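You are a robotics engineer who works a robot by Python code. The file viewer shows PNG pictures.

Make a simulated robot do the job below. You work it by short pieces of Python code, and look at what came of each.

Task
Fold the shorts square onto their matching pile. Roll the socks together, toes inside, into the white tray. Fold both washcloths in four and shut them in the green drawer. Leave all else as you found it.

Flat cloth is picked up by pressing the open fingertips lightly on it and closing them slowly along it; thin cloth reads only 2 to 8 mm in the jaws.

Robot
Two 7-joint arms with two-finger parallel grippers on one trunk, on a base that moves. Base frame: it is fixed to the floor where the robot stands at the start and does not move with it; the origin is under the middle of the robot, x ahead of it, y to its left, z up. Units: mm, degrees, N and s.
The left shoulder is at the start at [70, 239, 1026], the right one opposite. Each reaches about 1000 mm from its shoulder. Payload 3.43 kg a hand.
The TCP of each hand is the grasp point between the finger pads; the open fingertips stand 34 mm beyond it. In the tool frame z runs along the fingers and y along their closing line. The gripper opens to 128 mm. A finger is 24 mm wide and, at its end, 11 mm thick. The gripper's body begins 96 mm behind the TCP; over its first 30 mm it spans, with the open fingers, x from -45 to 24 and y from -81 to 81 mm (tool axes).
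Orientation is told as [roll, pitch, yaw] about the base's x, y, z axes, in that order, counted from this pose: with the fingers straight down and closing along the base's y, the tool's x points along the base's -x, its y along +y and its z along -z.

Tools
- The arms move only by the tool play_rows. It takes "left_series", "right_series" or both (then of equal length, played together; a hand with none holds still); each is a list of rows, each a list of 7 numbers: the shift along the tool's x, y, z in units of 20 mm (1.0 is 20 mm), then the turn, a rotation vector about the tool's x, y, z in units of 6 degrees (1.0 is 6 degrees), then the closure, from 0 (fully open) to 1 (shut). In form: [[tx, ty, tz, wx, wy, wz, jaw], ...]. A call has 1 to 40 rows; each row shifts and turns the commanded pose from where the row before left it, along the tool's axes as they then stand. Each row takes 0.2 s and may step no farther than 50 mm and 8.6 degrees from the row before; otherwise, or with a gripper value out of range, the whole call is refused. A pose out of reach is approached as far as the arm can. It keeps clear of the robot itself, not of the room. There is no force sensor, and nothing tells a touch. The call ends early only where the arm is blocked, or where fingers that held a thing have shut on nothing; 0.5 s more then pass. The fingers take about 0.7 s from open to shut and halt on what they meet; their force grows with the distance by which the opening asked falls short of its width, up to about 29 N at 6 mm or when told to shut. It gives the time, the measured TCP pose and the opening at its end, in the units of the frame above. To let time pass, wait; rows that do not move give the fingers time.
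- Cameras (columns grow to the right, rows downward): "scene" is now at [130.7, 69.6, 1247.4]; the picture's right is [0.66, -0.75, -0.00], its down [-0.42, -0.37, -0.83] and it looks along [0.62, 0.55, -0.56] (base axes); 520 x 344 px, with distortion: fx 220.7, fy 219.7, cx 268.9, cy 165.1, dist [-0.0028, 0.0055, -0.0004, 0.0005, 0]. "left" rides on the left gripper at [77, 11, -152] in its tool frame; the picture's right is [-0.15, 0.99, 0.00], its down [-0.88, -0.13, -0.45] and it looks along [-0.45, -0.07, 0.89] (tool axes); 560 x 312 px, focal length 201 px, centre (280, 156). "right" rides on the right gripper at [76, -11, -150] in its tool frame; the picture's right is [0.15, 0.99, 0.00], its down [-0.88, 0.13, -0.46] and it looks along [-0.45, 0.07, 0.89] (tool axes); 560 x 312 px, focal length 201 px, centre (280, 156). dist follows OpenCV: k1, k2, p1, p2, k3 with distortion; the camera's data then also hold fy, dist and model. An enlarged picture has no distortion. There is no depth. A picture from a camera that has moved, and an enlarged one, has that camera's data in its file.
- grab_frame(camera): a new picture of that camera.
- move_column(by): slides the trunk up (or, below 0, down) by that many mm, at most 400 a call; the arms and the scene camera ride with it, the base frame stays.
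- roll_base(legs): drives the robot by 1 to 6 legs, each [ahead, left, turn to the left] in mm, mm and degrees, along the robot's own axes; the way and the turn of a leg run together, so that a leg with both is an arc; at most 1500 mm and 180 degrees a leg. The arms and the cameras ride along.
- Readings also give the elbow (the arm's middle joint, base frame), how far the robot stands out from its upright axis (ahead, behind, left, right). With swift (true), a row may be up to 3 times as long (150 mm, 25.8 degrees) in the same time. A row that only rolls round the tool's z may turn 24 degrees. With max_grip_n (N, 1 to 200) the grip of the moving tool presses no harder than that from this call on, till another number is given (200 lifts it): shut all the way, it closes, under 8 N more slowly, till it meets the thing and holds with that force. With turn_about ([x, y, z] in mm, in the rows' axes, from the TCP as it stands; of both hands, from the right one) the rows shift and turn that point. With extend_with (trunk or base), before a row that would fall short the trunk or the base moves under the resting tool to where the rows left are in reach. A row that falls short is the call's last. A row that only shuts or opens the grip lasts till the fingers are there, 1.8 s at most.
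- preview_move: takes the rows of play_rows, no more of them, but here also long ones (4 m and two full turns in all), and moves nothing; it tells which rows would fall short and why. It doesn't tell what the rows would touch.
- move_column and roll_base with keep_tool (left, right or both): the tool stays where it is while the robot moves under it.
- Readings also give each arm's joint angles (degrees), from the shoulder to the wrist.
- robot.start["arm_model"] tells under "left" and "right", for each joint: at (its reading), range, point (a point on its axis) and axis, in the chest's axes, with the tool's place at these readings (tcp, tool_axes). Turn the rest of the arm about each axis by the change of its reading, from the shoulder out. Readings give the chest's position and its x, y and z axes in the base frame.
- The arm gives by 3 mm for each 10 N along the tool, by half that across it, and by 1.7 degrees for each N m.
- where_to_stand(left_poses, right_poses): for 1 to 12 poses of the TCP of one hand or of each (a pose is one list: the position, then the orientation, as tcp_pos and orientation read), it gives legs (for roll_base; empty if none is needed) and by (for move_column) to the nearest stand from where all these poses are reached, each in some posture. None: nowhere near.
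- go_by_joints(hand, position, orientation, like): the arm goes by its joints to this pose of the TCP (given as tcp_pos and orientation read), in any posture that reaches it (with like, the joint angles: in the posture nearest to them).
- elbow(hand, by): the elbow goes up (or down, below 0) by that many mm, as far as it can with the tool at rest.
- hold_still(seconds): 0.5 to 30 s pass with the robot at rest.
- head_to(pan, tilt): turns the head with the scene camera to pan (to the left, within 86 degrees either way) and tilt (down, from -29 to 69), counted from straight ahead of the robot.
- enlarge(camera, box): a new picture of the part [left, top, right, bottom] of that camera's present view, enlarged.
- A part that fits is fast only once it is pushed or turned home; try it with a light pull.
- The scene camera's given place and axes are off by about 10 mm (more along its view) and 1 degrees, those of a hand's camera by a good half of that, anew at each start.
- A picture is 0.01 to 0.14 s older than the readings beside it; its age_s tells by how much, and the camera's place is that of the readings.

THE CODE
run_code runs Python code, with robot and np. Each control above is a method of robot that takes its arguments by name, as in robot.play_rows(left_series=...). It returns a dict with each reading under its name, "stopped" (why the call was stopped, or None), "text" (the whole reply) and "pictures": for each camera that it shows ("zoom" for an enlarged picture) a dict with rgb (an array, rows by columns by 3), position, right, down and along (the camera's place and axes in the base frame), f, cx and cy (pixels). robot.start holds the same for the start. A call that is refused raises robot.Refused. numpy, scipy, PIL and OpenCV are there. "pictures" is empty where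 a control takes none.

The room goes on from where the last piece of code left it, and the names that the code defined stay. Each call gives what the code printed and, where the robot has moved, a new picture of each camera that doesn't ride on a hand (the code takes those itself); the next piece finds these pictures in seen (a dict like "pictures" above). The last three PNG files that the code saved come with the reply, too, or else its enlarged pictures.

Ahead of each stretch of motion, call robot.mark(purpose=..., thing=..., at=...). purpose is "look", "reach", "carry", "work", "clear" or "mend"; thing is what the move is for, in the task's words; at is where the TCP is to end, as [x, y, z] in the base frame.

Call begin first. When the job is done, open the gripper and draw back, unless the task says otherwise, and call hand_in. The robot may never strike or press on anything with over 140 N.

Request:
begin()

```text
The code runs in /workdir/runs/start0.
clock: 0.0
left_tcp_pos: [438.0, 513.9, 830.0]
left_orientation: [0.1, -0.1, 0.0]
left_gripper_width: 128.0
left_joint angles: [70.4, 85.2, -62.0, 118.1, 92.3, -98.2, 32.7]
left_elbow: [136.0, 664.0, 1019.0]
right_tcp_pos: [657.9, 34.0, 1018.7]
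right_orientation: [0.0, 0.1, 0.0]
right_gripper_width: 128.0
right_joint angles: [115.2, 4.6, -97.0, 64.5, 114.6, -96.4, 59.8]
right_elbow: [460.0, -241.0, 1205.0]
trunk travel left (down, up): [-506.0, 434.0]
robot x, y, heading: [-1.1, 3.8, -0.0]
stands out: [710.0, 300.0, 740.0, 320.0]
chest position: [3.7, 2.2, 1025.9]
chest axes: [[1.0, 0.0, -0.0036], [0.0, 1.0, -0.0022], [0.0036, 0.0022, 1.0]]
head pan, tilt: [41.3, 33.6]
at 0 s; pictures: scene
```

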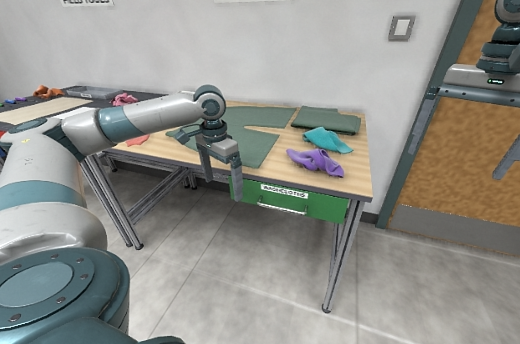

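```python
import json, os
print(robot.start.keys())
for k,v in robot.start.items():
    if k not in ('pictures',): print(k, v)
p=robot.start['pictures']['scene']
print({k:v for k,v in p.items() if k!='rgb'})
print([m for m in dir(robot) if not m.startswith('_')])
from PIL import Image
def save(p,name,s=1):
    im=Image.fromarray(p['rgb'] if isinstance(p,dict) else p)
    if s!=1: im=im.resize((int(im.width*s),int(im.height*s)),Image.LANCZOS)
    im.save(name)
r=robot.enlarge(camera='scene',box=[140,70,400,242])
print({k:v for k,v in r['pictures']['zoom'].items() if k!='rgb'}, r['pictures']['zoom']['rgb'].shape)
save(r['pictures']['zoom'],'a.png')
r=robot.enlarge(camera='scene',box=[0,50,220,196])
save(r['pictures']['zoom'],'b.png')
r=robot.grab_frame(camera='left')
save(r['pictures']['left'],'c.png',2)
```

```text
dict_keys(['stopped', 'text', 'clock', 'left_tcp_pos', 'left_orientation', 'left_gripper_width', 'left_joint angles', 'left_elbow', 'right_tcp_pos', 'right_orientation', 'right_gripper_width', 'right_joint angles', 'right_elbow', 'trunk travel left (down, up)', 'robot x, y, heading', 'stands out', 'chest position', 'chest axes', 'head pan, tilt', 'pictures', 'arm_model'])
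stopped None
text clock: 0.0
left_tcp_pos: [438.0, 513.9, 830.0]
left_orientation: [0.1, -0.1, 0.0]
left_gripper_width: 128.0
left_joint angles: [70.4, 85.2, -62.0, 118.1, 92.3, -98.2, 32.7]
left_elbow: [136.0, 664.0, 1019.0]
right_tcp_pos: [657.9, 34.0, 1018.7]
right_orientation: [0.0, 0.1, 0.0]
right_gripper_width: 128.0
right_joint angles: [115.2, 4.6, -97.0, 64.5, 114.6, -96.4, 59.8]
right_elbow: [460.0, -241.0, 1205.0]
trunk travel left (down, up): [-506.0, 434.0]
robot x, y, heading: [-1.1, 3.8, -0.0]
stands out: [710.0, 300.0, 740.0, 320.0]
chest position: [3.7, 2.2, 1025.9]
chest axes: [[1.0, 0.0, -0.0036], [0.0, 1.0, -0.0022], [0.0036, 0.0022, 1.0]]
head pan, tilt: [41.3, 33.6]
clock 0.0
left_tcp_pos [438.0, 513.9, 830.0]
left_orientation [0.1, -0.1, 0.0]
left_gripper_width 128.0
left_joint angles [70.4, 85.2, -62.0, 118.1, 92.3, -98.2, 32.7]
left_elbow [136.0, 664.0, 1019.0]
right_tcp_pos [657.9, 34.0, 1018.7]
right_orientation [0.0, 0.1, 0.0]
right_gripper_width 128.0
right_joint angles [115.2, 4.6, -97.0, 64.5, 114.6, -96.4, 59.8]
right_elbow [460.0, -241.0, 1205.0]
trunk travel left (down, up) [-506.0, 434.0]
robot x, y, heading [-1.1, 3.8, -0.0]
stands out [710.0, 300.0, 740.0, 320.0]
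chest position [3.7, 2.2, 1025.9]
chest axes [[1.0, 0.0, -0.0036], [0.0, 1.0, -0.0022], [0.0036, 0.0022, 1.0]]
head pan, tilt [41.3, 33.6]
arm_model {'left': {'at': [70.45, 85.16, -61.97, 118.11, 92.29, -98.19, 32.75], 'range': [[-66.0, 170.0], [-23.0, 147.0], [-147.0, 147.0], [2.0, 144.0], [-164.0, 164.0], [-115.0, 115.0], [-172.0, 172.0]], 'point': [[66.3, 161.1, 1.0], [66.3, 237.2, 1.1], [76.5, 365.3, -2.2], [132.6, 661.7, -5.0], [239.6, 631.5, 12.4], [430.0, 508.9, 45.8], [430.4, 509.2, -9.2]], 'axis': [[0.0, -1.0, -0.0022], [0.3313, -0.002, 0.9435], [-0.0797, -0.9965, 0.0258], [0.1494, -0.0375, -0.9881], [-0.8317, 0.5356, -0.1461], [-0.5402, -0.8415, -0.0092], [-0.0082, -0.0057, 1.0]], 'slides': [False, False, False, False, False, False, False], 'tcp': [431.9, 510.3, -190.2], 'tool_axes': [[-1.0, -0.0008, -0.0082], [-0.0008, 1.0, 0.0057], [0.0082, 0.0057, -1.0]]}, 'right': {'at': [115.18, 4.57, -96.96, 64.45, 114.63, -96.41, 59.79], 'range': [[-66.0, 170.0], [-23.0, 147.0], [-147.0, 147.0], [2.0, 144.0], [-164.0, 164.0], [-115.0, 115.0], [-172.0, 172.0]], 'point': [[66.3, -165.5, 0.2], [66.3, -241.7, 0.1], [182.0, -252.0, 55.0], [456.1, -243.9, 180.7], [534.7, -167.7, 207.0], [649.1, 28.7, 234.0], [649.4, 28.9, 179.0]], 'axis': [[0.0, -1.0, -0.0022], [0.4287, 0.002, -0.9034], [0.9006, -0.0805, 0.4272], [-0.4169, 0.1188, 0.9012], [0.4996, 0.8582, 0.118], [0.864, -0.5035, 0.0035], [0.0063, 0.0037, -1.0]], 'slides': [False, False, False, False, False, False, False], 'tcp': [650.5, 29.6, -2.0], 'tool_axes': [[-1.0, 0.0004, -0.0063], [0.0004, 1.0, 0.0037], [0.0063, 0.0037, -1.0]]}}
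{'position': array([ 130.7,   69.6, 1247.4]), 'right': array([ 0.6596, -0.7516, -0.0008]), 'down': array([-0.4187, -0.3666, -0.8309]), 'along': array([ 0.6242,  0.5484, -0.5565]), 'f': 220.7, 'cx': 268.9, 'cy': 165.1, 'fy': 219.7, 'dist': array([-0.0028,  0.0055, -0.0004,  0.0005,  0.    ]), 'model': 'radial', 'age_s': 0.021}
['Refused', 'start']
{'position': array([ 130.7,   69.6, 1247.4]), 'right': array([ 0.6596, -0.7516, -0.0008]), 'down': array([-0.4187, -0.3666, -0.8309]), 'along': array([ 0.6242,  0.5484, -0.5565]), 'f': 441.3, 'cx': 257.9, 'cy': 191.4, 'age_s': 0.021} (347, 520, 3)
at 0 s; pictures: a.png, b.png, c.png
```

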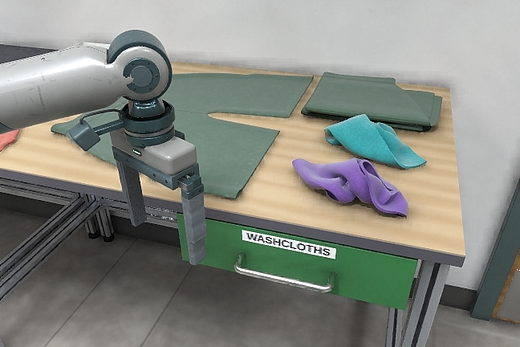

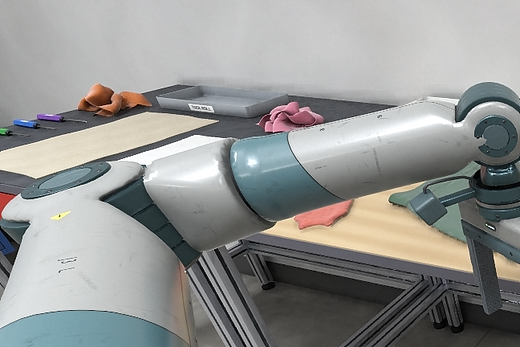

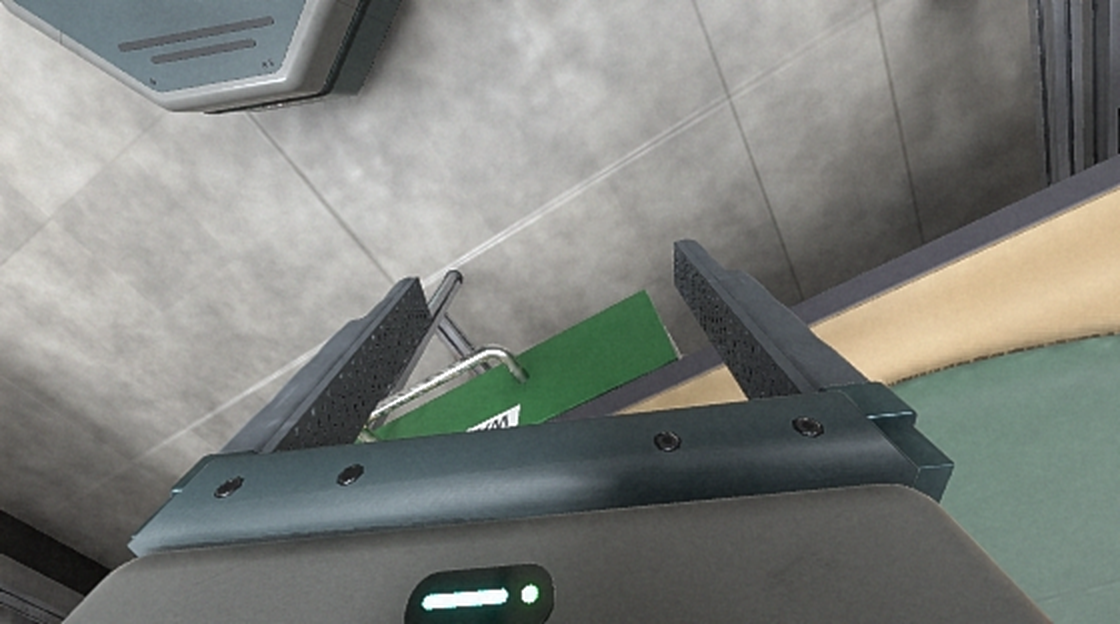

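```python
import cv2
from PIL import Image, ImageDraw
from scipy.spatial.transform import Rotation as Rot
np.set_printoptions(precision=1,suppress=True,linewidth=150)
def ray(p,u,v):
    fx=p['f'];fy=p.get('fy',fx)
    if 'dist' in p:
        K=np.array([[fx,0,p['cx']],[0,fy,p['cy']],[0,0,1.]])
        x,y=cv2.undistortPoints(np.array([[[u,v]]],float),K,np.array(p['dist'],float))[0,0]
    else: x=(u-p['cx'])/fx;y=(v-p['cy'])/fy
    d=x*np.array(p['right'])+y*np.array(p['down'])+np.array(p['along'])
    return np.array(p['position'],float),d/np.linalg.norm(d)
def onz(p,u,v,z):
    o,d=ray(p,u,v);return o+d*(z-o[2])/d[2]
def proj(p,P):
    P=np.asarray(P,float);d=P-np.array(p['position'])
    z=d@np.array(p['along']);x=d@np.array(p['right'])/z;y=d@np.array(p['down'])/z
    if 'dist' in p:
        k1,k2,p1,p2,k3=p['dist'];r2=x*x+y*y;s=1+k1*r2+k2*r2*r2+k3*r2**3
        x,y=x*s+2*p1*x*y+p2*(r2+2*x*x),y*s+p1*(r2+2*y*y)+2*p2*x*y
    u=p['f']*x+p['cx'];v=p.get('fy',p['f'])*y+p['cy']
    u=np.where(z>0,u,-1e4);v=np.where(z>0,v,-1e4)
    return np.stack([u,v],-1)
def tri(*obs):
    A=np.zeros((3,3));b=np.zeros(3);rs=[]
    for p,u,v in obs:
        o,d=ray(p,u,v);M=np.eye(3)-np.outer(d,d);A+=M;b+=M@o;rs.append((o,M))
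    X=np.linalg.solve(A,b)
    return X,[round(float(np.linalg.norm(M@(X-o))),1) for o,M in rs]
S0=robot.grab_frame(camera='scene')['pictures']['scene']
L0=robot.grab_frame(camera='left')['pictures']['left']
R0=robot.grab_frame(camera='right')['pictures']['right']
save(S0,'a.png',2.5);save(R0,'b.png',2)
Z0=robot.enlarge(camera='scene',box=[220,150,380,256])['pictures']['zoom']
save(Z0,'c.png',2)
print({k:v for k,v in L0.items() if k!='rgb'})
```

```text
{'position': array([360. , 524.6, 980.9]), 'right': array([0.1, 1. , 0. ]), 'down': array([ 0.9, -0.1,  0.5]), 'along': array([ 0.5, -0.1, -0.9]), 'f': 201.4, 'cx': 280.0, 'cy': 156.0, 'age_s': 0.041}
at 0 s; pictures: a.png, b.png, c.png
```

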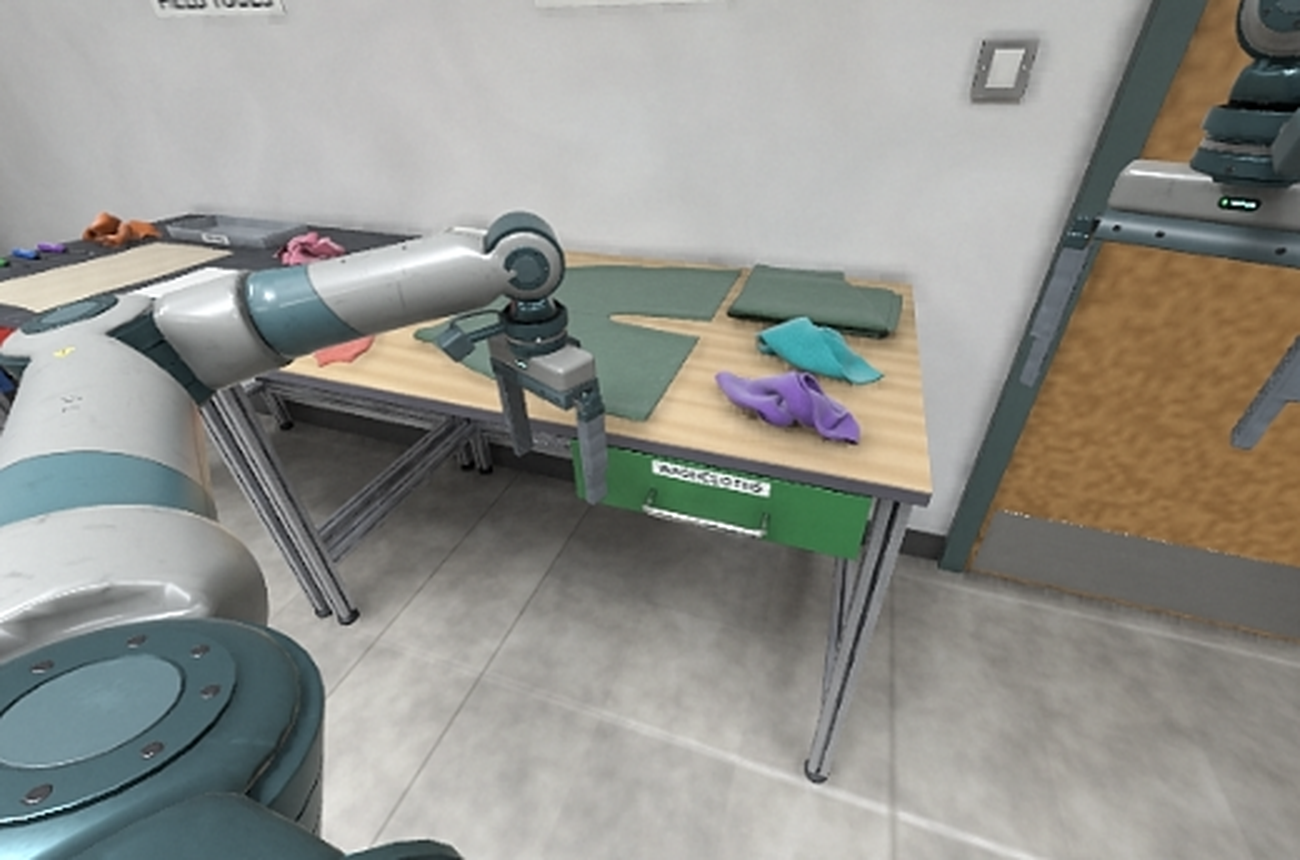

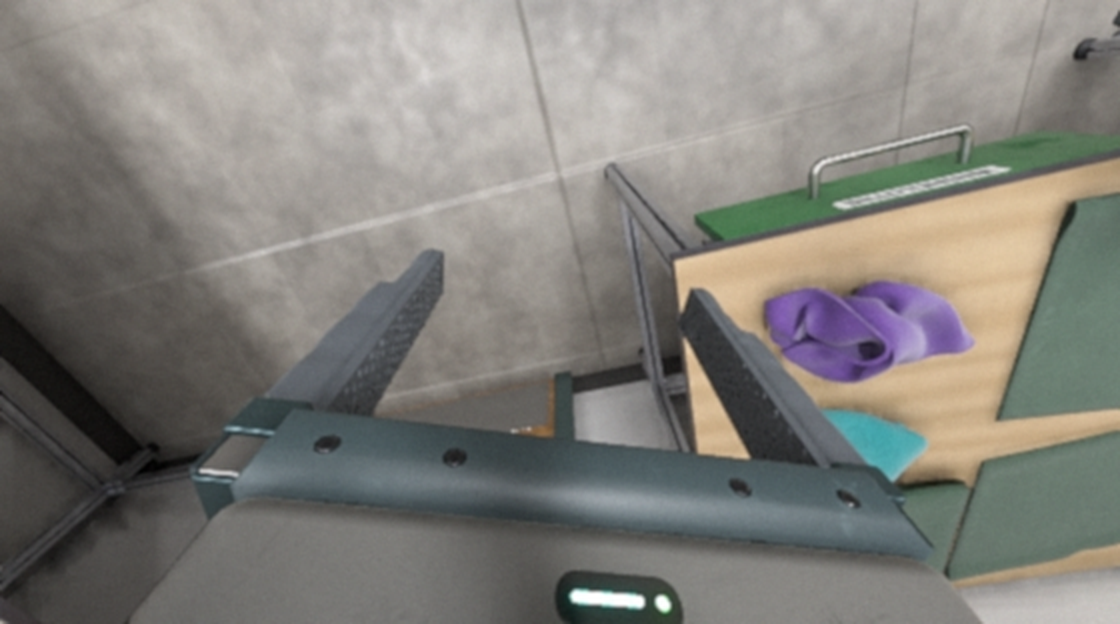

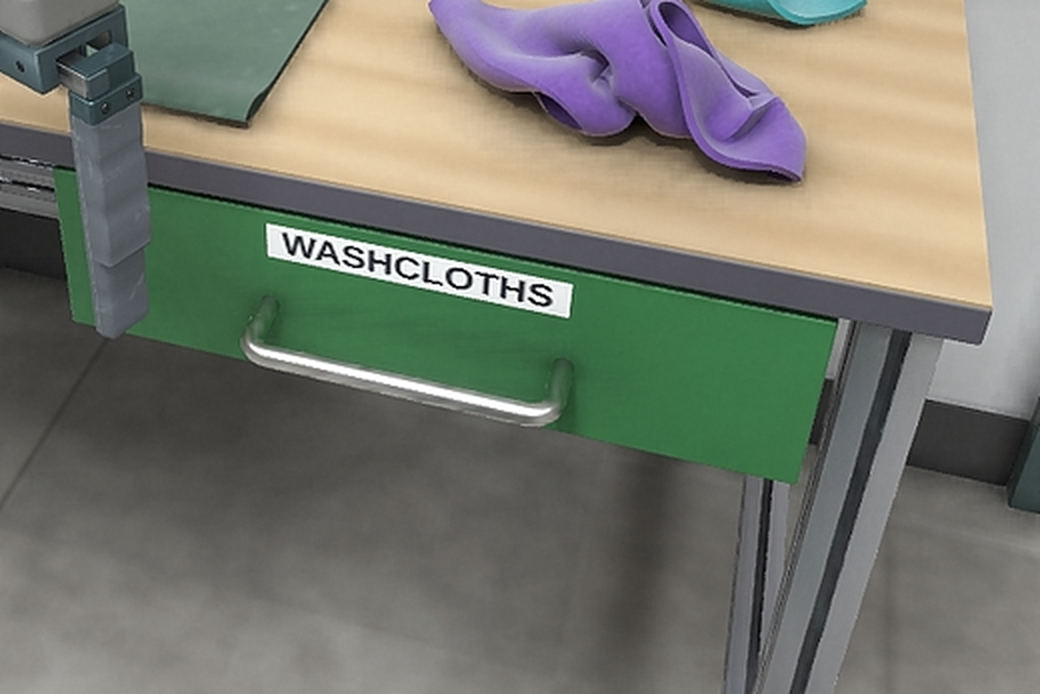

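```python
def h(u,v,s): return ((u+.5)/s-.5,(v+.5)/s-.5)
pts={'corner':((Z0,*h(991,307,2)),(R0,*h(674,261,2))),
'shortsFR':((Z0,*h(247,123,2)),(R0,*h(1073,201,2))),
'leg1in':((S0,*h(699,337,2.5)),(R0,*h(999,419,2))),
'leg2in':((S0,*h(712,319,2.5)),(R0,*h(982,463,2))),
'leg2out':((S0,*h(741,269,2.5)),(R0,*h(947,576,2))),
'handleR':((Z0,*h(562,365,2)),(R0,*h(815,196,2))),
'handleL':((Z0,*h(268,302,2)),(R0,*h(963,161,2))),
'foot':((S0,*h(817,778,2.5)),(R0,*h(610,168,2))),
'purple tip':((Z0,*h(431,8,2)),(R0,*h(972,343,2))),
}
for k,v in pts.items(): print(k,*tri(*v))
print(onz(S0,*h(817,780,2.5),0),onz(S0,*h(346,622,2.5),0))
```

```text
corner [695.5 155.9 805.9] [6.9, 6.9]
shortsFR [590.2 520.8 789.2] [10.5, 10.5]
leg1in [850.4 632.2 788.1] [15.7, 15.7]
leg2in [925.6 660.5 788.6] [17.2, 17.2]
leg2out [1176.4  769.5  791.7] [23.5, 23.5]
handleR [629.1 330.4 703.6] [8.5, 8.5]
handleL [569.8 487.8 692.4] [10.0, 10.0]
foot [708.2 184.6   9.9] [6.6, 6.6]
purple tip [746.1 513.6 795.9] [11.2, 11.2]
[710.6 190.4   0. ] [ 236.  1292.9    0. ]
at 0 s; pictures: none, as the robot has not moved
```

```python
def topdown(p,z,xr,yr,s=1.0,T=None,grid=100,name=None):
    # picture: up=+x, left=+y in frame T (2x3 affine to base) ; s px per mm
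    W=int((yr[1]-yr[0])*s);H=int((xr[1]-xr[0])*s)
    jj,ii=np.meshgrid(np.arange(W),np.arange(H))
    X=xr[1]-ii/s;Y=yr[1]-jj/s
    if T is not None: X,Y=T[0,0]*X+T[0,1]*Y+T[0,2],T[1,0]*X+T[1,1]*Y+T[1,2]
    uv=proj(p,np.stack([X,Y,np.full_like(X,z)],-1)).astype(np.float32)
    im=cv2.remap(p['rgb'],uv[...,0],uv[...,1],cv2.INTER_CUBIC)
    if grid: im=addgrid(im,xr,yr,s,grid)
    if name: Image.fromarray(im).save(name)
    return im
def addgrid(im,xr,yr,s,grid):
    im=im.copy();ov=im.copy();H,W=im.shape[:2]
    for x in np.arange(np.ceil(xr[0]/grid)*grid,xr[1]+1,grid):
        i=int(round((xr[1]-x)*s));cv2.line(ov,(0,i),(W,i),(255,255,0),1)
    for y in np.arange(np.ceil(yr[0]/grid)*grid,yr[1]+1,grid):
        j=int(round((yr[1]-y)*s));cv2.line(ov,(j,0),(j,H),(255,255,0),1)
    im=cv2.addWeighted(im,.7,ov,.3,0)
    for x in np.arange(np.ceil(xr[0]/grid)*grid,xr[1]+1,grid):
        i=int(round((xr[1]-x)*s));cv2.putText(im,str(int(x)),(2,i-2),0,.4,(255,0,0),1,cv2.LINE_AA)
    for y in np.arange(np.ceil(yr[0]/grid)*grid,yr[1]+1,grid):
        j=int(round((yr[1]-y)*s));cv2.putText(im,str(int(y)),(j+2,H-4),0,.4,(255,0,0),1,cv2.LINE_AA)
    return im
topdown(S0,795,(0,1600),(0,2400),.5,name='a.png')
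topdown(R0,795,(300,1400),(0,1200),.7,name='b.png')
print(onz(S0,*h(930,492,2.5),795),onz(S0,*h(270,372,2.5),795),onz(S0,*h(910,285,2.5),795))
```

```text
[714.2 167.3 795. ] [ 289.9 1101.9  795. ] [1385.   458.2  795. ]
at 0 s; pictures: a.png, b.png
```

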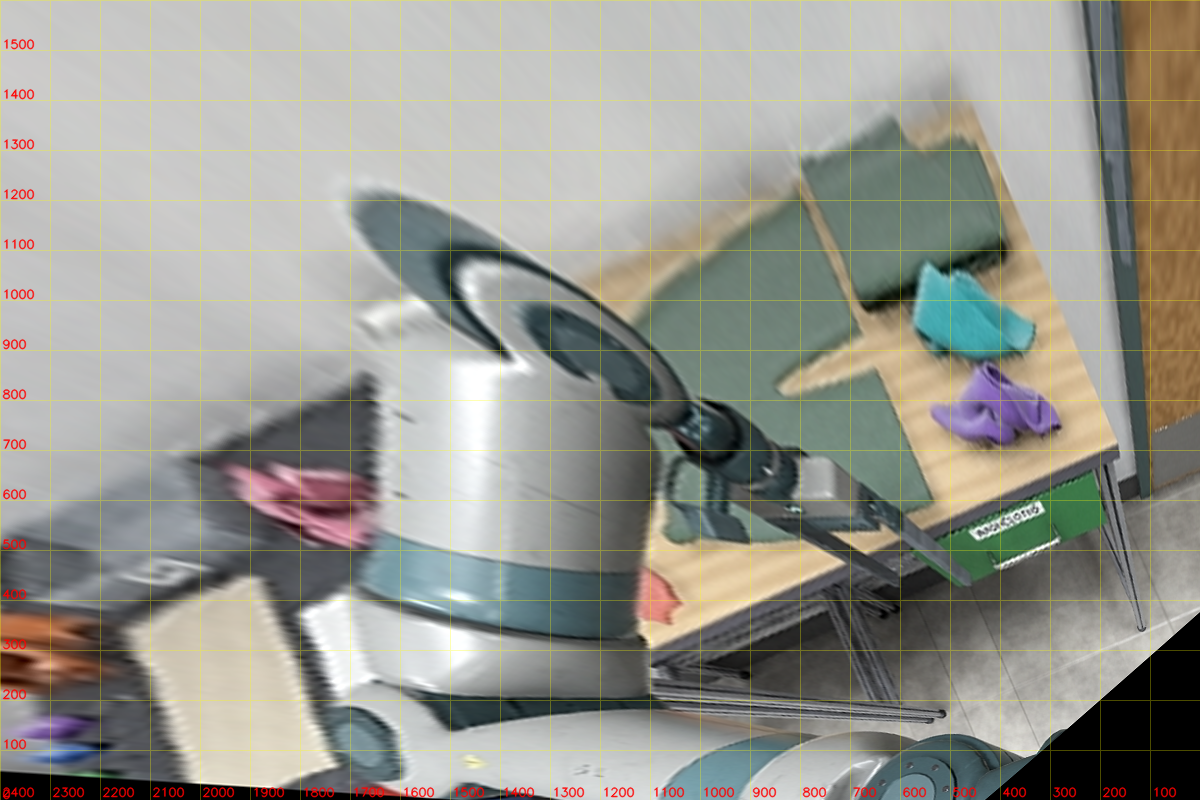

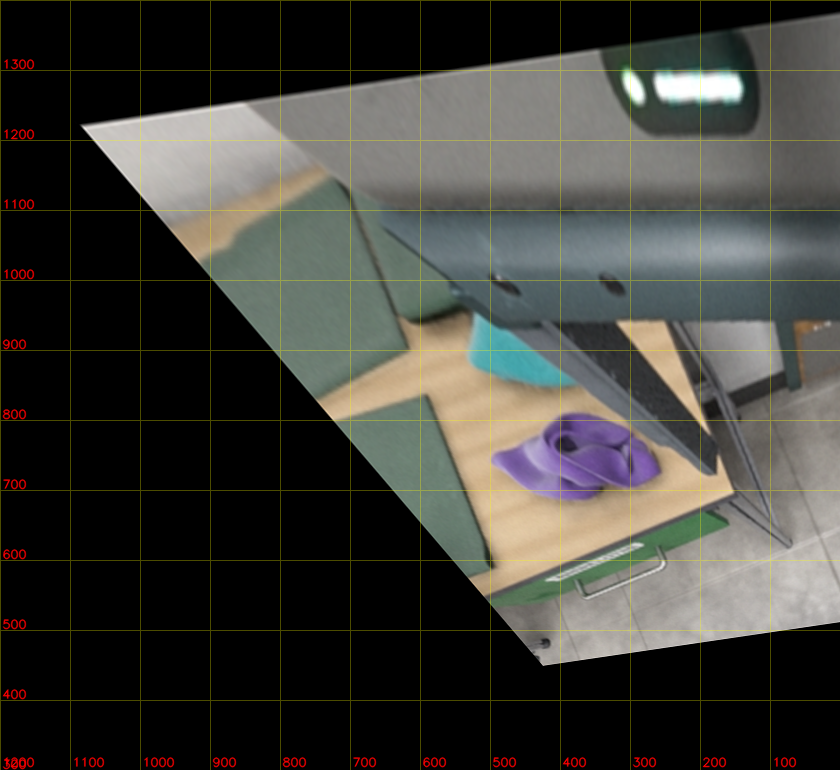

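```python
TH=np.radians(23.6);C0=np.array([705.,160.])
def setT(th,c):
    global TH,C0,T,R3,O3
    TH=th;C0=np.array(c,float)
    T=np.array([[np.cos(TH),-np.sin(TH),C0[0]],[np.sin(TH),np.cos(TH),C0[1]]])
    R3=Rot.from_euler('z',TH).as_matrix();O3=np.array([C0[0],C0[1],0.])
setT(TH,C0)
def B(P): return np.asarray(P,float)@R3.T+O3     # table frame -> base
def U(P): return (np.asarray(P,float)-O3)@R3     # base -> table frame
ST=dict(robot.start)
def upd(r):
    for k,v in r.items():
        if k not in('pictures','text'): ST[k]=v
    if r.get('stopped'): print('STOPPED',r['stopped'])
    return r
def leg_to(u,v,hd=0.):
    x,y,a=ST['robot x, y, heading'];a=np.radians(a)
    P=B([u,v,0])[:2];da=(TH+np.radians(hd)-a+np.pi)%(2*np.pi)-np.pi
    d=P-np.array([x,y]);am=a+da/2
    k=np.sinc(da/2/np.pi)
    return [float((np.cos(am)*d[0]+np.sin(am)*d[1])/k),float((-np.sin(am)*d[0]+np.cos(am)*d[1])/k),float(np.degrees(da))]
def status():
    x,y,a=ST['robot x, y, heading']
    print('t',ST['clock'],'base uv',U([x,y,0])[:2],'hd',round(a-np.degrees(TH),1),'chest z',ST['chest position'][2],'head',ST['head pan, tilt'],'out',ST['stands out'])
    for s in('left','right'):
        print(s,U(ST[s+'_tcp_pos']),'ori',np.array(ST[s+'_orientation'])-[0,0,np.degrees(TH)],'w',ST[s+'_gripper_width'],'q',np.array(ST[s+'_joint angles']),'elbow',U(ST[s+'_elbow']))
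robot.mark(purpose='reach',thing='shorts',at=B([50,1130,1080]).tolist())
upd(robot.move_column(by=250))
l=leg_to(-380,620);print(l)
r=upd(robot.roll_base(legs=[l]));print(r['text'])
upd(robot.head_to(pan=0,tilt=52))
status()
S1=robot.grab_frame(camera='scene')['pictures']['scene']
save(S1,'a.png',2.5)
topdown(S1,795,(-200,800),(-100,1400),.8,T=T,name='b.png')
```

```text
[225.9573298942983, 541.51363894069, 23.60000000000001]
clock: 7.3
left_tcp_pos: [307.8, 1197.4, 1079.1]
left_orientation: [0.0, 0.0, 23.7]
left_gripper_width: 128.0
left_joint angles: [69.4, 85.2, -61.0, 118.2, 92.3, -98.2, 32.8]
left_elbow: [-28.9, 1212.0, 1269.0]
right_tcp_pos: [701.9, 846.5, 1268.1]
right_orientation: [-0.2, 0.2, 23.6]
right_gripper_width: 128.0
right_joint angles: [115.2, 4.5, -97.0, 64.5, 114.7, -96.4, 59.8]
right_elbow: [631.0, 513.0, 1456.0]
trunk travel left (down, up): [-757.0, 183.0]
robot x, y, heading: [111.3, 551.1, 23.5]
stands out: [710.0, 300.0, 740.0, 310.0]
chest position: [115.9, 555.2, 1276.1]
chest axes: [[0.9161, 0.401, -0.0039], [-0.401, 0.9161, -0.0031], [0.0024, 0.0044, 1.0]]
head pan, tilt: [41.3, 33.6]
t 8.8 base uv [-387.5  596. ] hd -0.1 chest z 1276.1 head [0.1, 52.0] out [710.0, 300.0, 740.0, 320.0]
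left [  51.3 1108.5 1079.7] ori [0.  0.  0.1] w 128.0 q [ 69.4  85.2 -61.  118.2  92.3 -98.2  32.7] elbow [-251.4 1257.8 1269. ]
right [ 271.6  628.9 1268.8] ori [-0.1  0.1  0. ] w 128.0 q [115.2   4.6 -97.   64.5 114.7 -96.4  59.9] elbow [  73.5  353.1 1456. ]
at 9 s; pictures: scene, a.png, b.png
```

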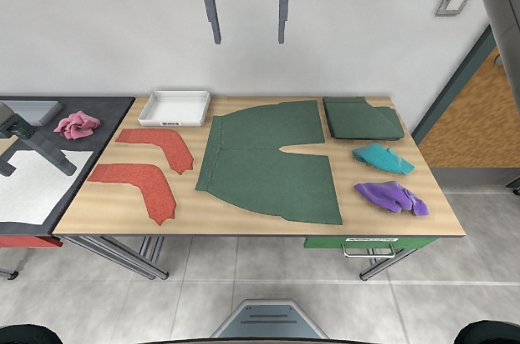

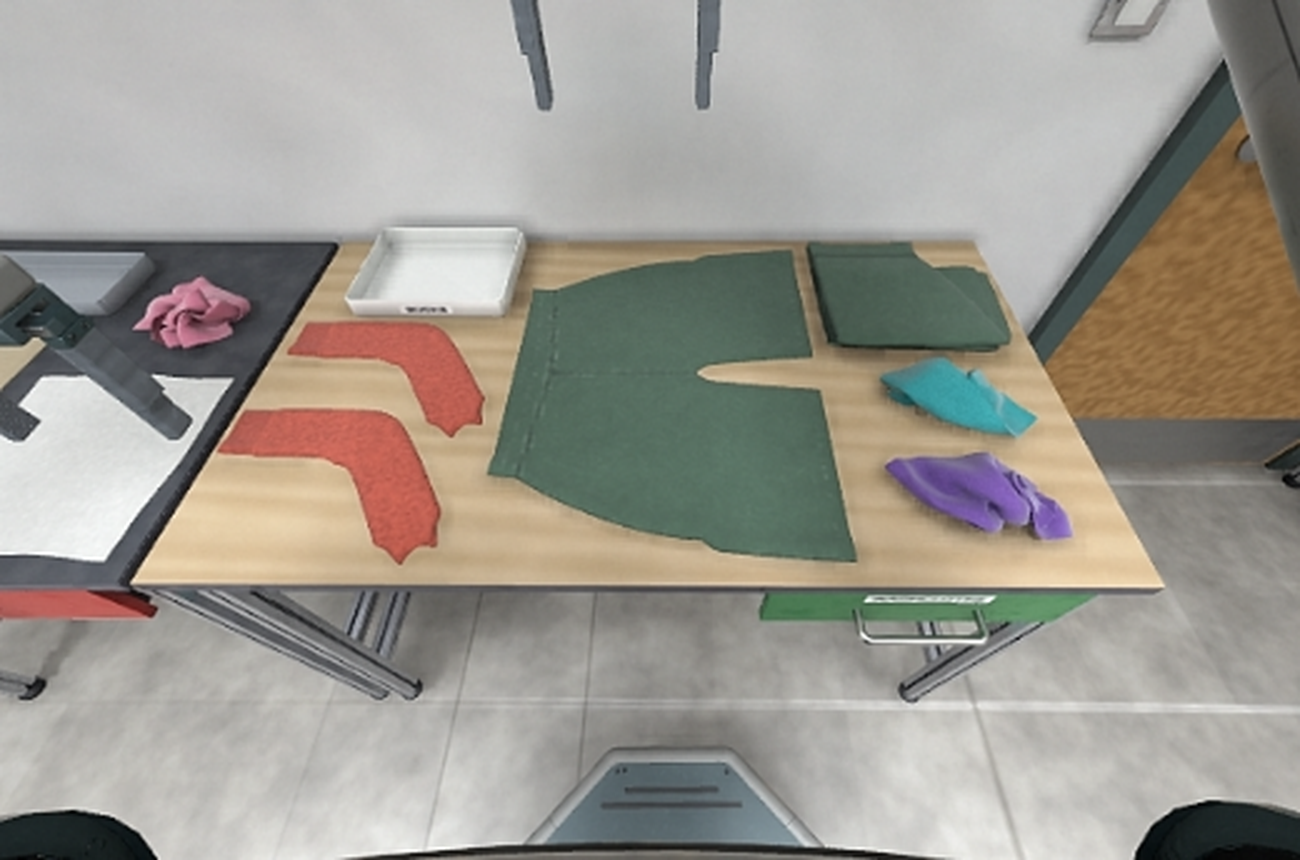

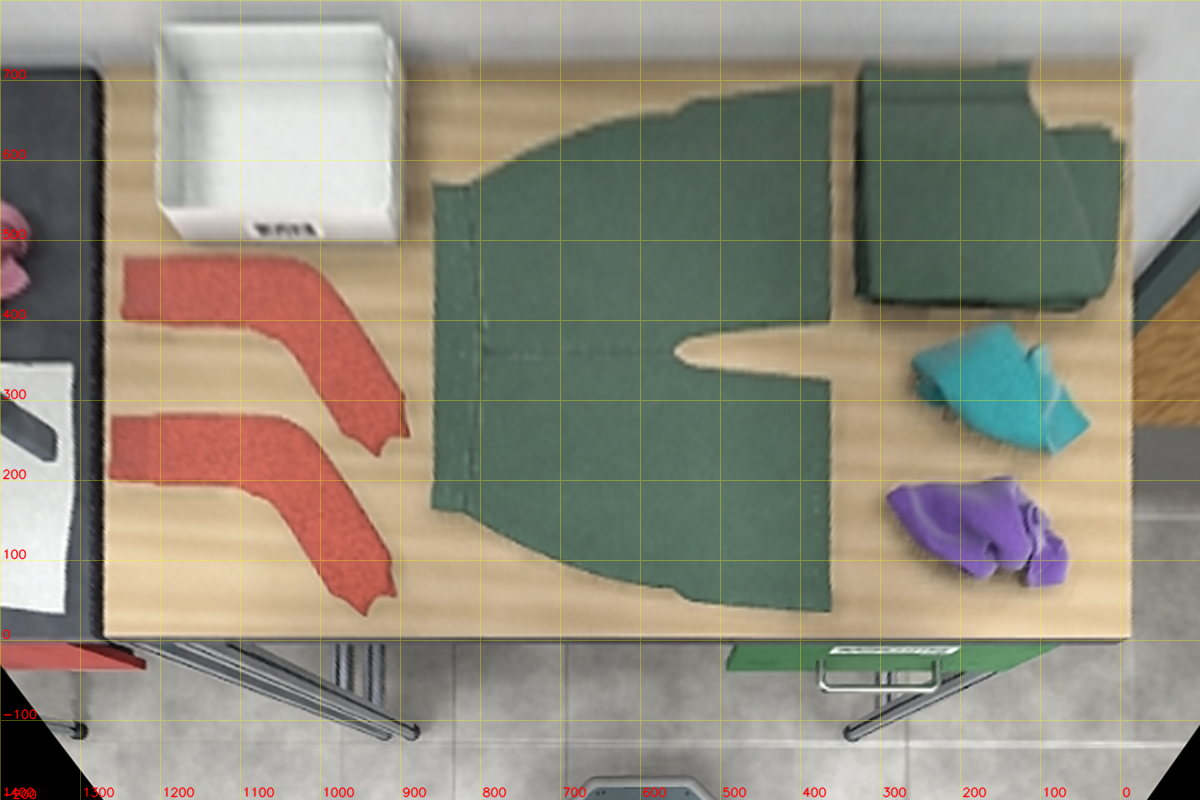

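```python
def zoom(cam,box): return robot.enlarge(camera=cam,box=box)['pictures']['zoom']
def grab(cam): return robot.grab_frame(camera=cam)['pictures'][cam]
Z1=zoom('scene',[310,85,420,158]);save(Z1,'a.png',2)
Z2=zoom('scene',[340,135,450,225]);save(Z2,'b.png',2)
R1=grab('right');L1=grab('left')
im=np.vstack([R1['rgb'],L1['rgb']]);save(im,'c.png',2)
```

```text
at 9 s; pictures: a.png, b.png, c.png
```

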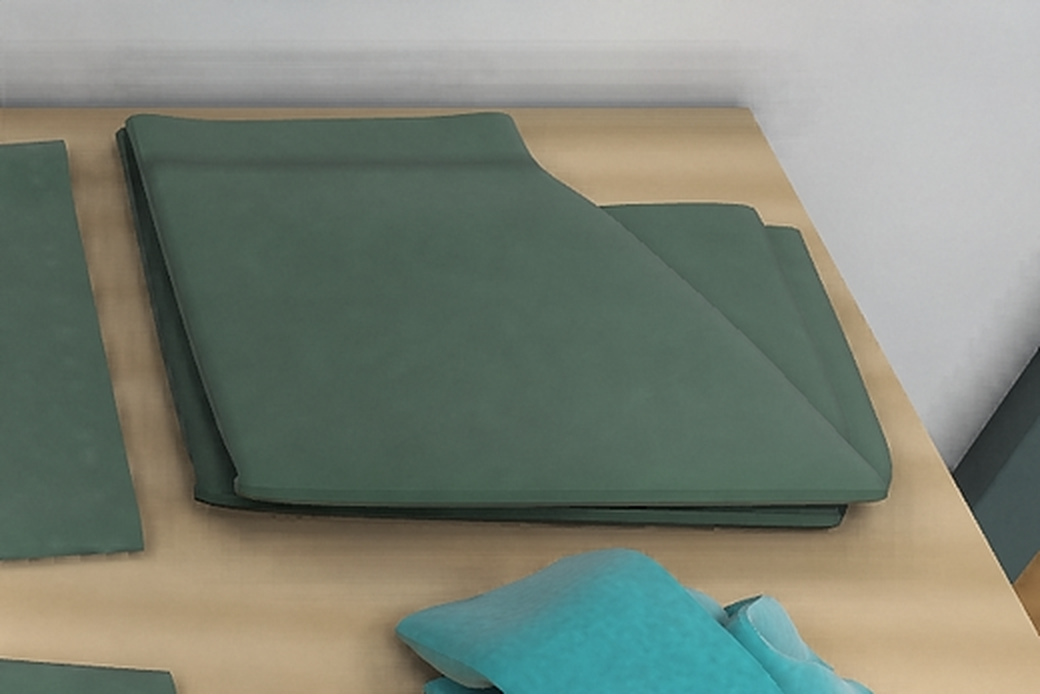

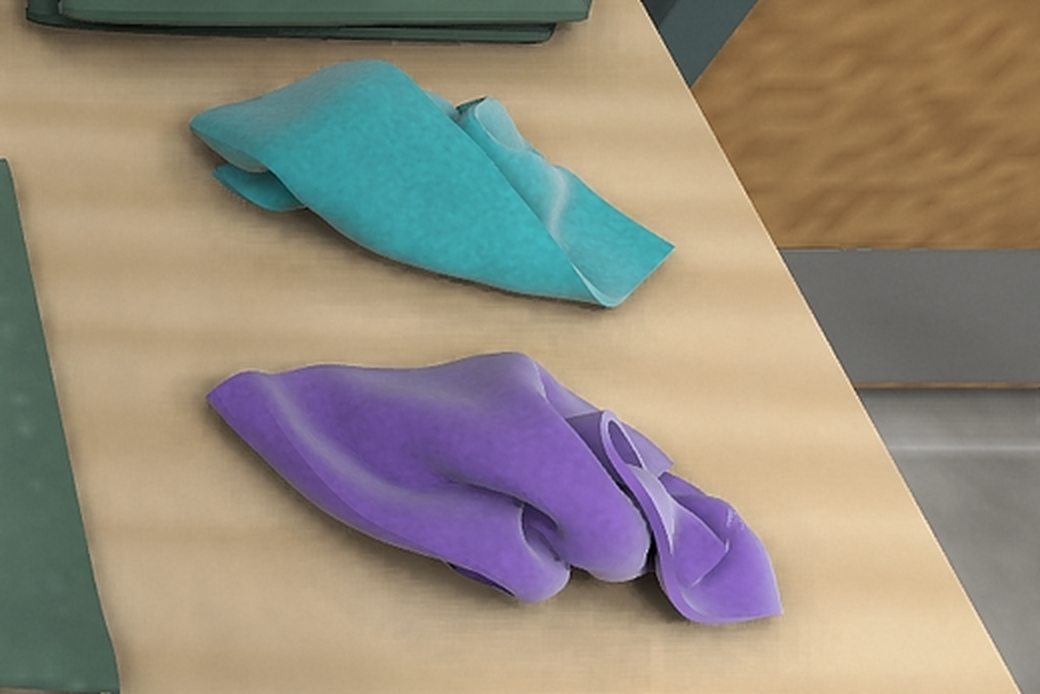

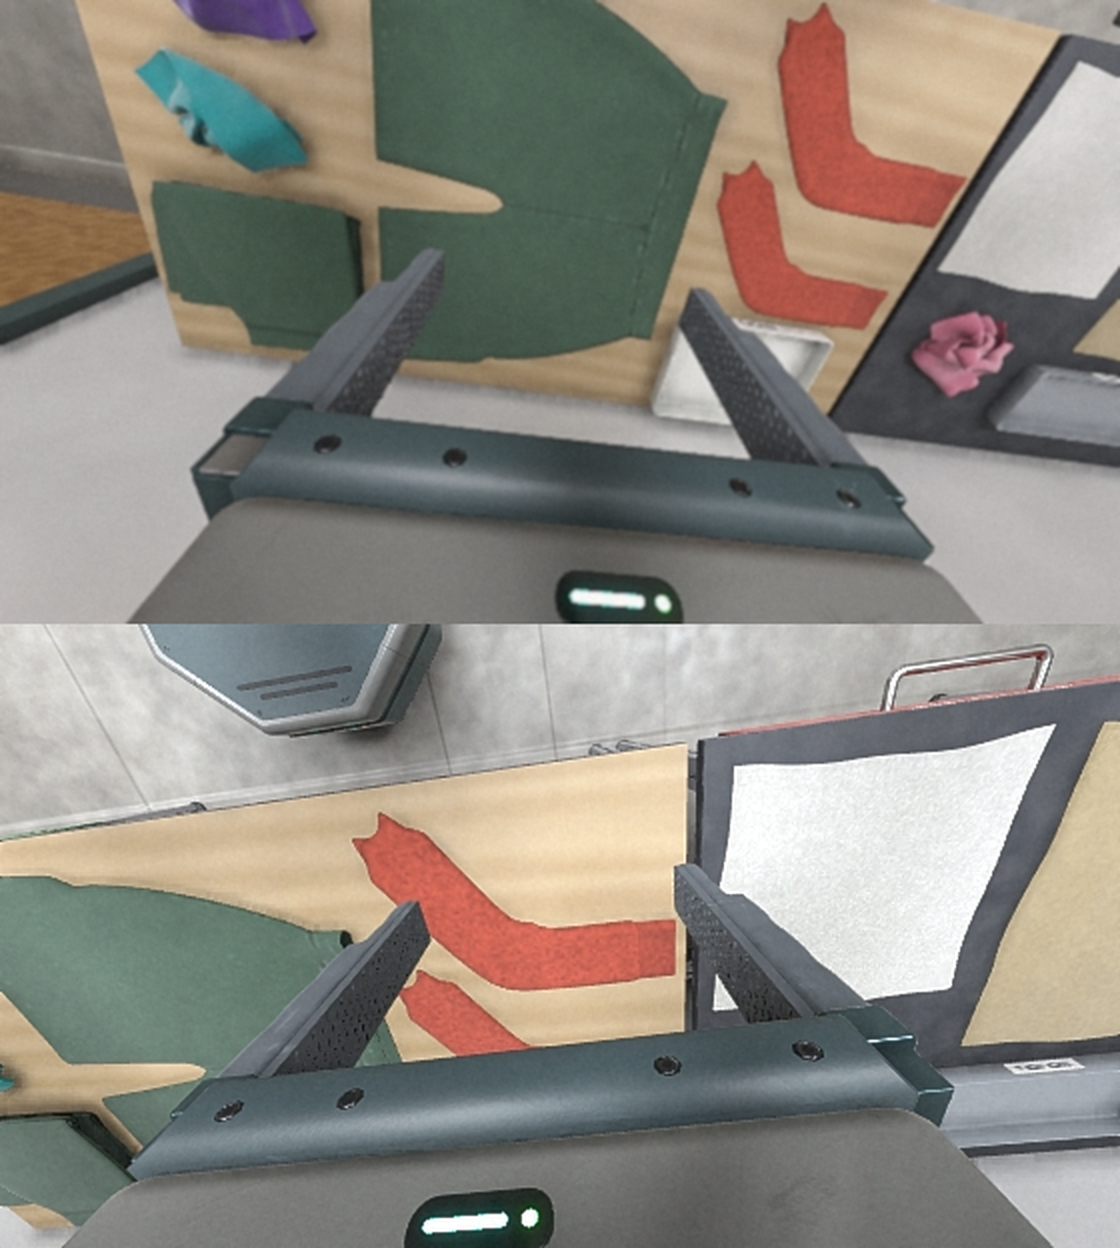

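```python
import time
def mosaic(cam,box,k=3):
    # sharp pinhole picture of the box, about k times enlarged
    base=grab(cam);H,W=base['rgb'].shape[:2]
    box=[max(0,box[0]),max(0,box[1]),min(W,box[2]),min(H,box[3])]
    out={kk:v for kk,v in base.items() if kk not in('rgb','dist','fy','model')}
    out['f']=base['f']*k;out['cx']=(base['cx']-box[0]+.5)*k-.5;out['cy']=(base['cy']-box[1]+.5)*k-.5
    w=int((box[2]-box[0])*k);hh=int((box[3]-box[1])*k)
    acc=np.zeros((hh,w,3));ws=np.zeros((hh,w))
    tw,th=W/k,H/k
    nx=max(1,int(np.ceil((box[2]-box[0]-6)/(tw-6))));ny=max(1,int(np.ceil((box[3]-box[1]-6)/(th-6))))
    jj,ii=np.meshgrid(np.arange(w),np.arange(hh))
    D=((jj-out['cx'])/out['f'])[...,None]*np.array(out['right'])+((ii-out['cy'])/out['f'])[...,None]*np.array(out['down'])+np.array(out['along'])
    for x0 in np.linspace(box[0],max(box[0],box[2]-tw),nx):
        for y0 in np.linspace(box[1],max(box[1],box[3]-th),ny):
            x0=min(x0,W-tw);y0=min(y0,H-th)
            z=zoom(cam,[int(x0),int(y0),min(W,int(x0+tw+1)),min(H,int(y0+th+1))])
            uv=proj(z,np.array(z['position'])+D*1000).astype(np.float32)
            zh,zw=z['rgb'].shape[:2]
            wt=np.clip(np.minimum(np.minimum(uv[...,0]+1,zw-uv[...,0]),np.minimum(uv[...,1]+1,zh-uv[...,1])),0,15)
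            acc+=cv2.remap(z['rgb'],uv[...,0],uv[...,1],cv2.INTER_CUBIC,borderMode=cv2.BORDER_REPLICATE)*wt[...,None];ws+=wt
    out['rgb']=np.clip(acc/np.maximum(ws,1e-6)[...,None],0,255).astype(np.uint8)
    out['cam']=cam
    return out
t0=time.time()
MS1=mosaic('scene',[40,80,480,270],3);print(time.time()-t0)
MR1=mosaic('right',[20,0,560,230],3)
ML1=mosaic('left',[0,30,400,312],3)
print(time.time()-t0)
topdown(MS1,795,(-100,800),(-50,1350),.9,T=T,name='a.png')
topdown(MR1,795,(-100,800),(-50,1350),.9,T=T,name='b.png')
topdown(ML1,795,(-100,800),(-50,1350),.9,T=T,name='c.png')
```

```text
2.884451389312744
11.809960126876831
at 9 s; pictures: a.png, b.png, c.png
```

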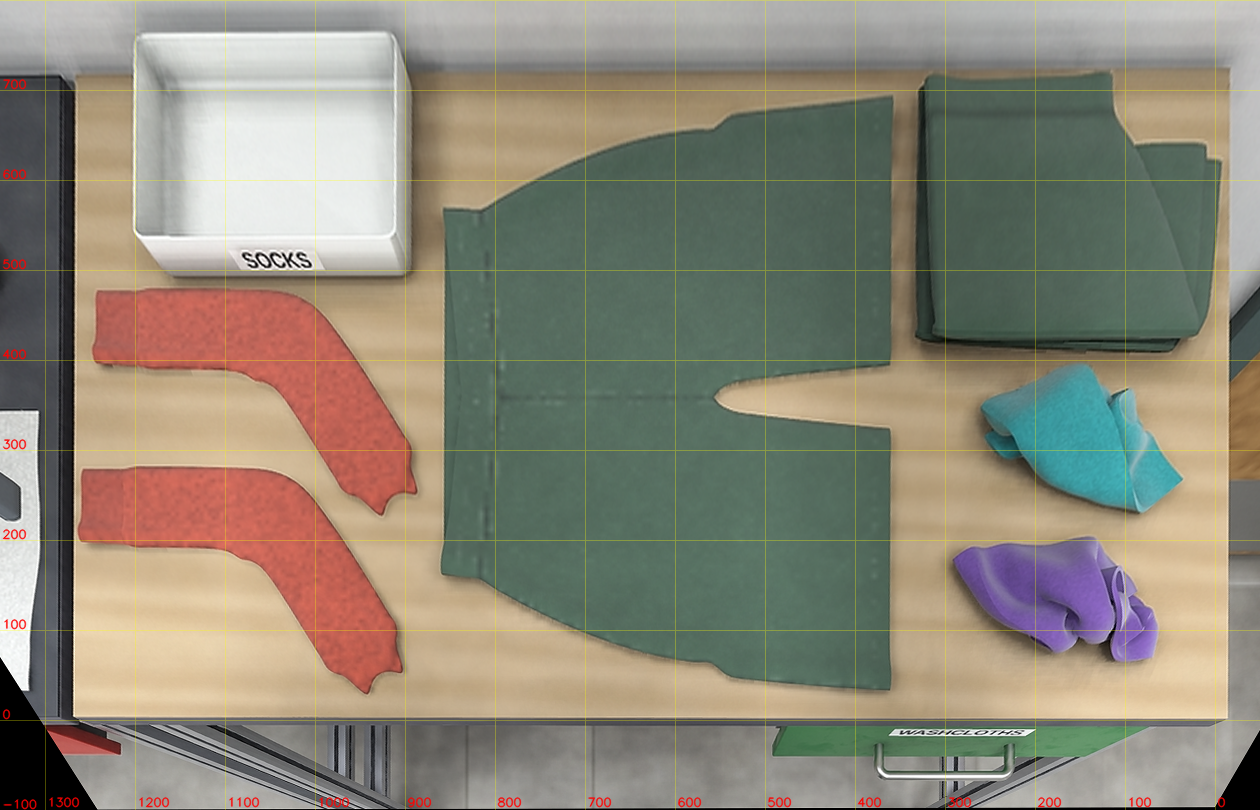

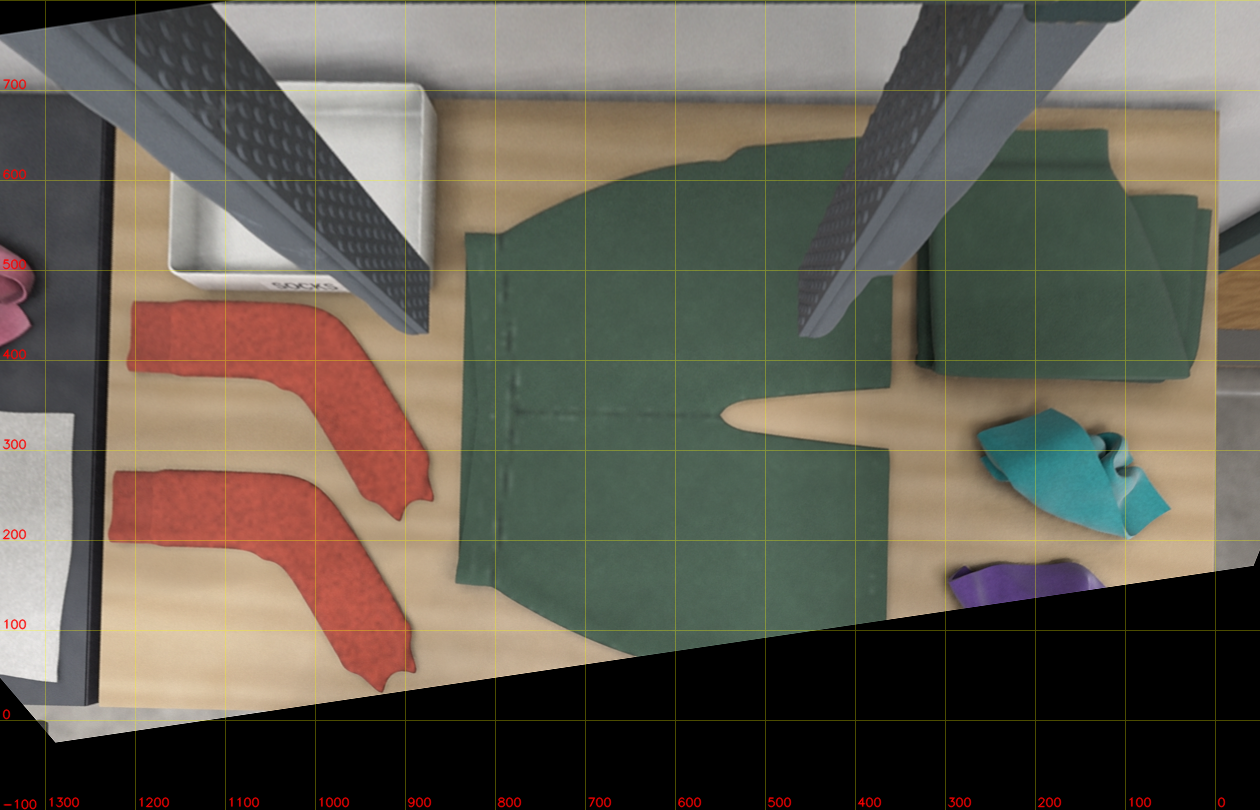

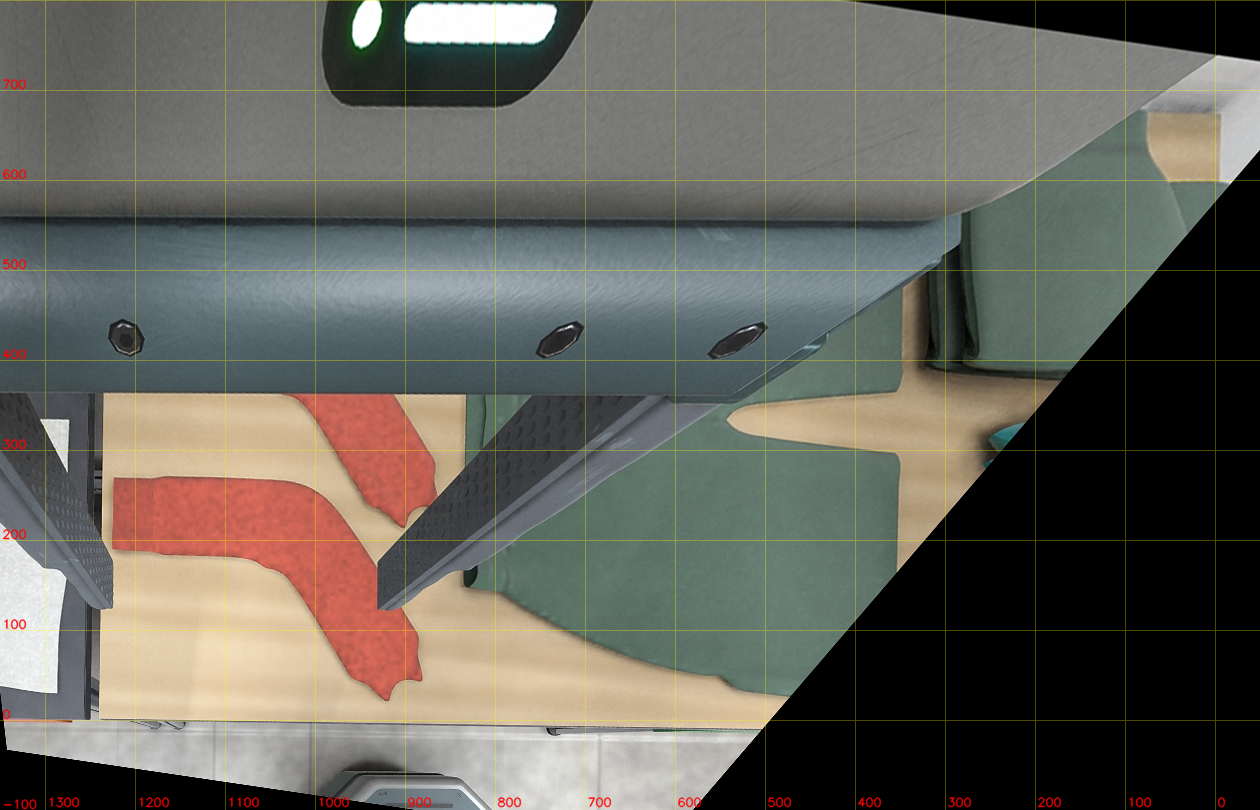

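```python
ZF1=zoom('scene',[200,0,300,66]);ZF2=zoom('scene',[0,120,100,186])
def Rtool(ori): return Rot.from_euler('xyz',ori,degrees=True).as_matrix()@np.diag([-1.,1,-1])
def toolpts(side,st,w=None):
    R=Rtool(st[side+'_orientation']);p=np.array(st[side+'_tcp_pos']);w=st[side+'_gripper_width'] if w is None else w
    return np.array([p+R@np.array([x,s*(w/2+y),34]) for s in(-1,1) for x in(-12,12) for y in (0,11)])
def dots(p,P,s=2,col=(255,0,0)):
    im=cv2.resize(p['rgb'],None,fx=s,fy=s,interpolation=cv2.INTER_CUBIC)
    for u,v in proj(p,P): cv2.circle(im,(int(round((u+.5)*s-.5)),int(round((v+.5)*s-.5))),2,col,-1)
    return im
ST1=dict(ST)
save(np.vstack([dots(ZF1,toolpts('right',ST)),dots(ZF2,toolpts('left',ST))]),'a.png')
ZR=zoom('right',[180,100,400,222]);ZL=zoom('left',[170,100,390,222])
save(np.vstack([dots(ZR,toolpts('right',ST)),dots(ZL,toolpts('left',ST))]),'b.png')
save(dots(Z0,toolpts('left',robot.start)),'c.png')
print(ZF1['rgb'].shape,ZR['rgb'].shape)
```

```text
(347, 520, 3) (312, 560, 3)
at 9 s; pictures: a.png, b.png, c.png
```

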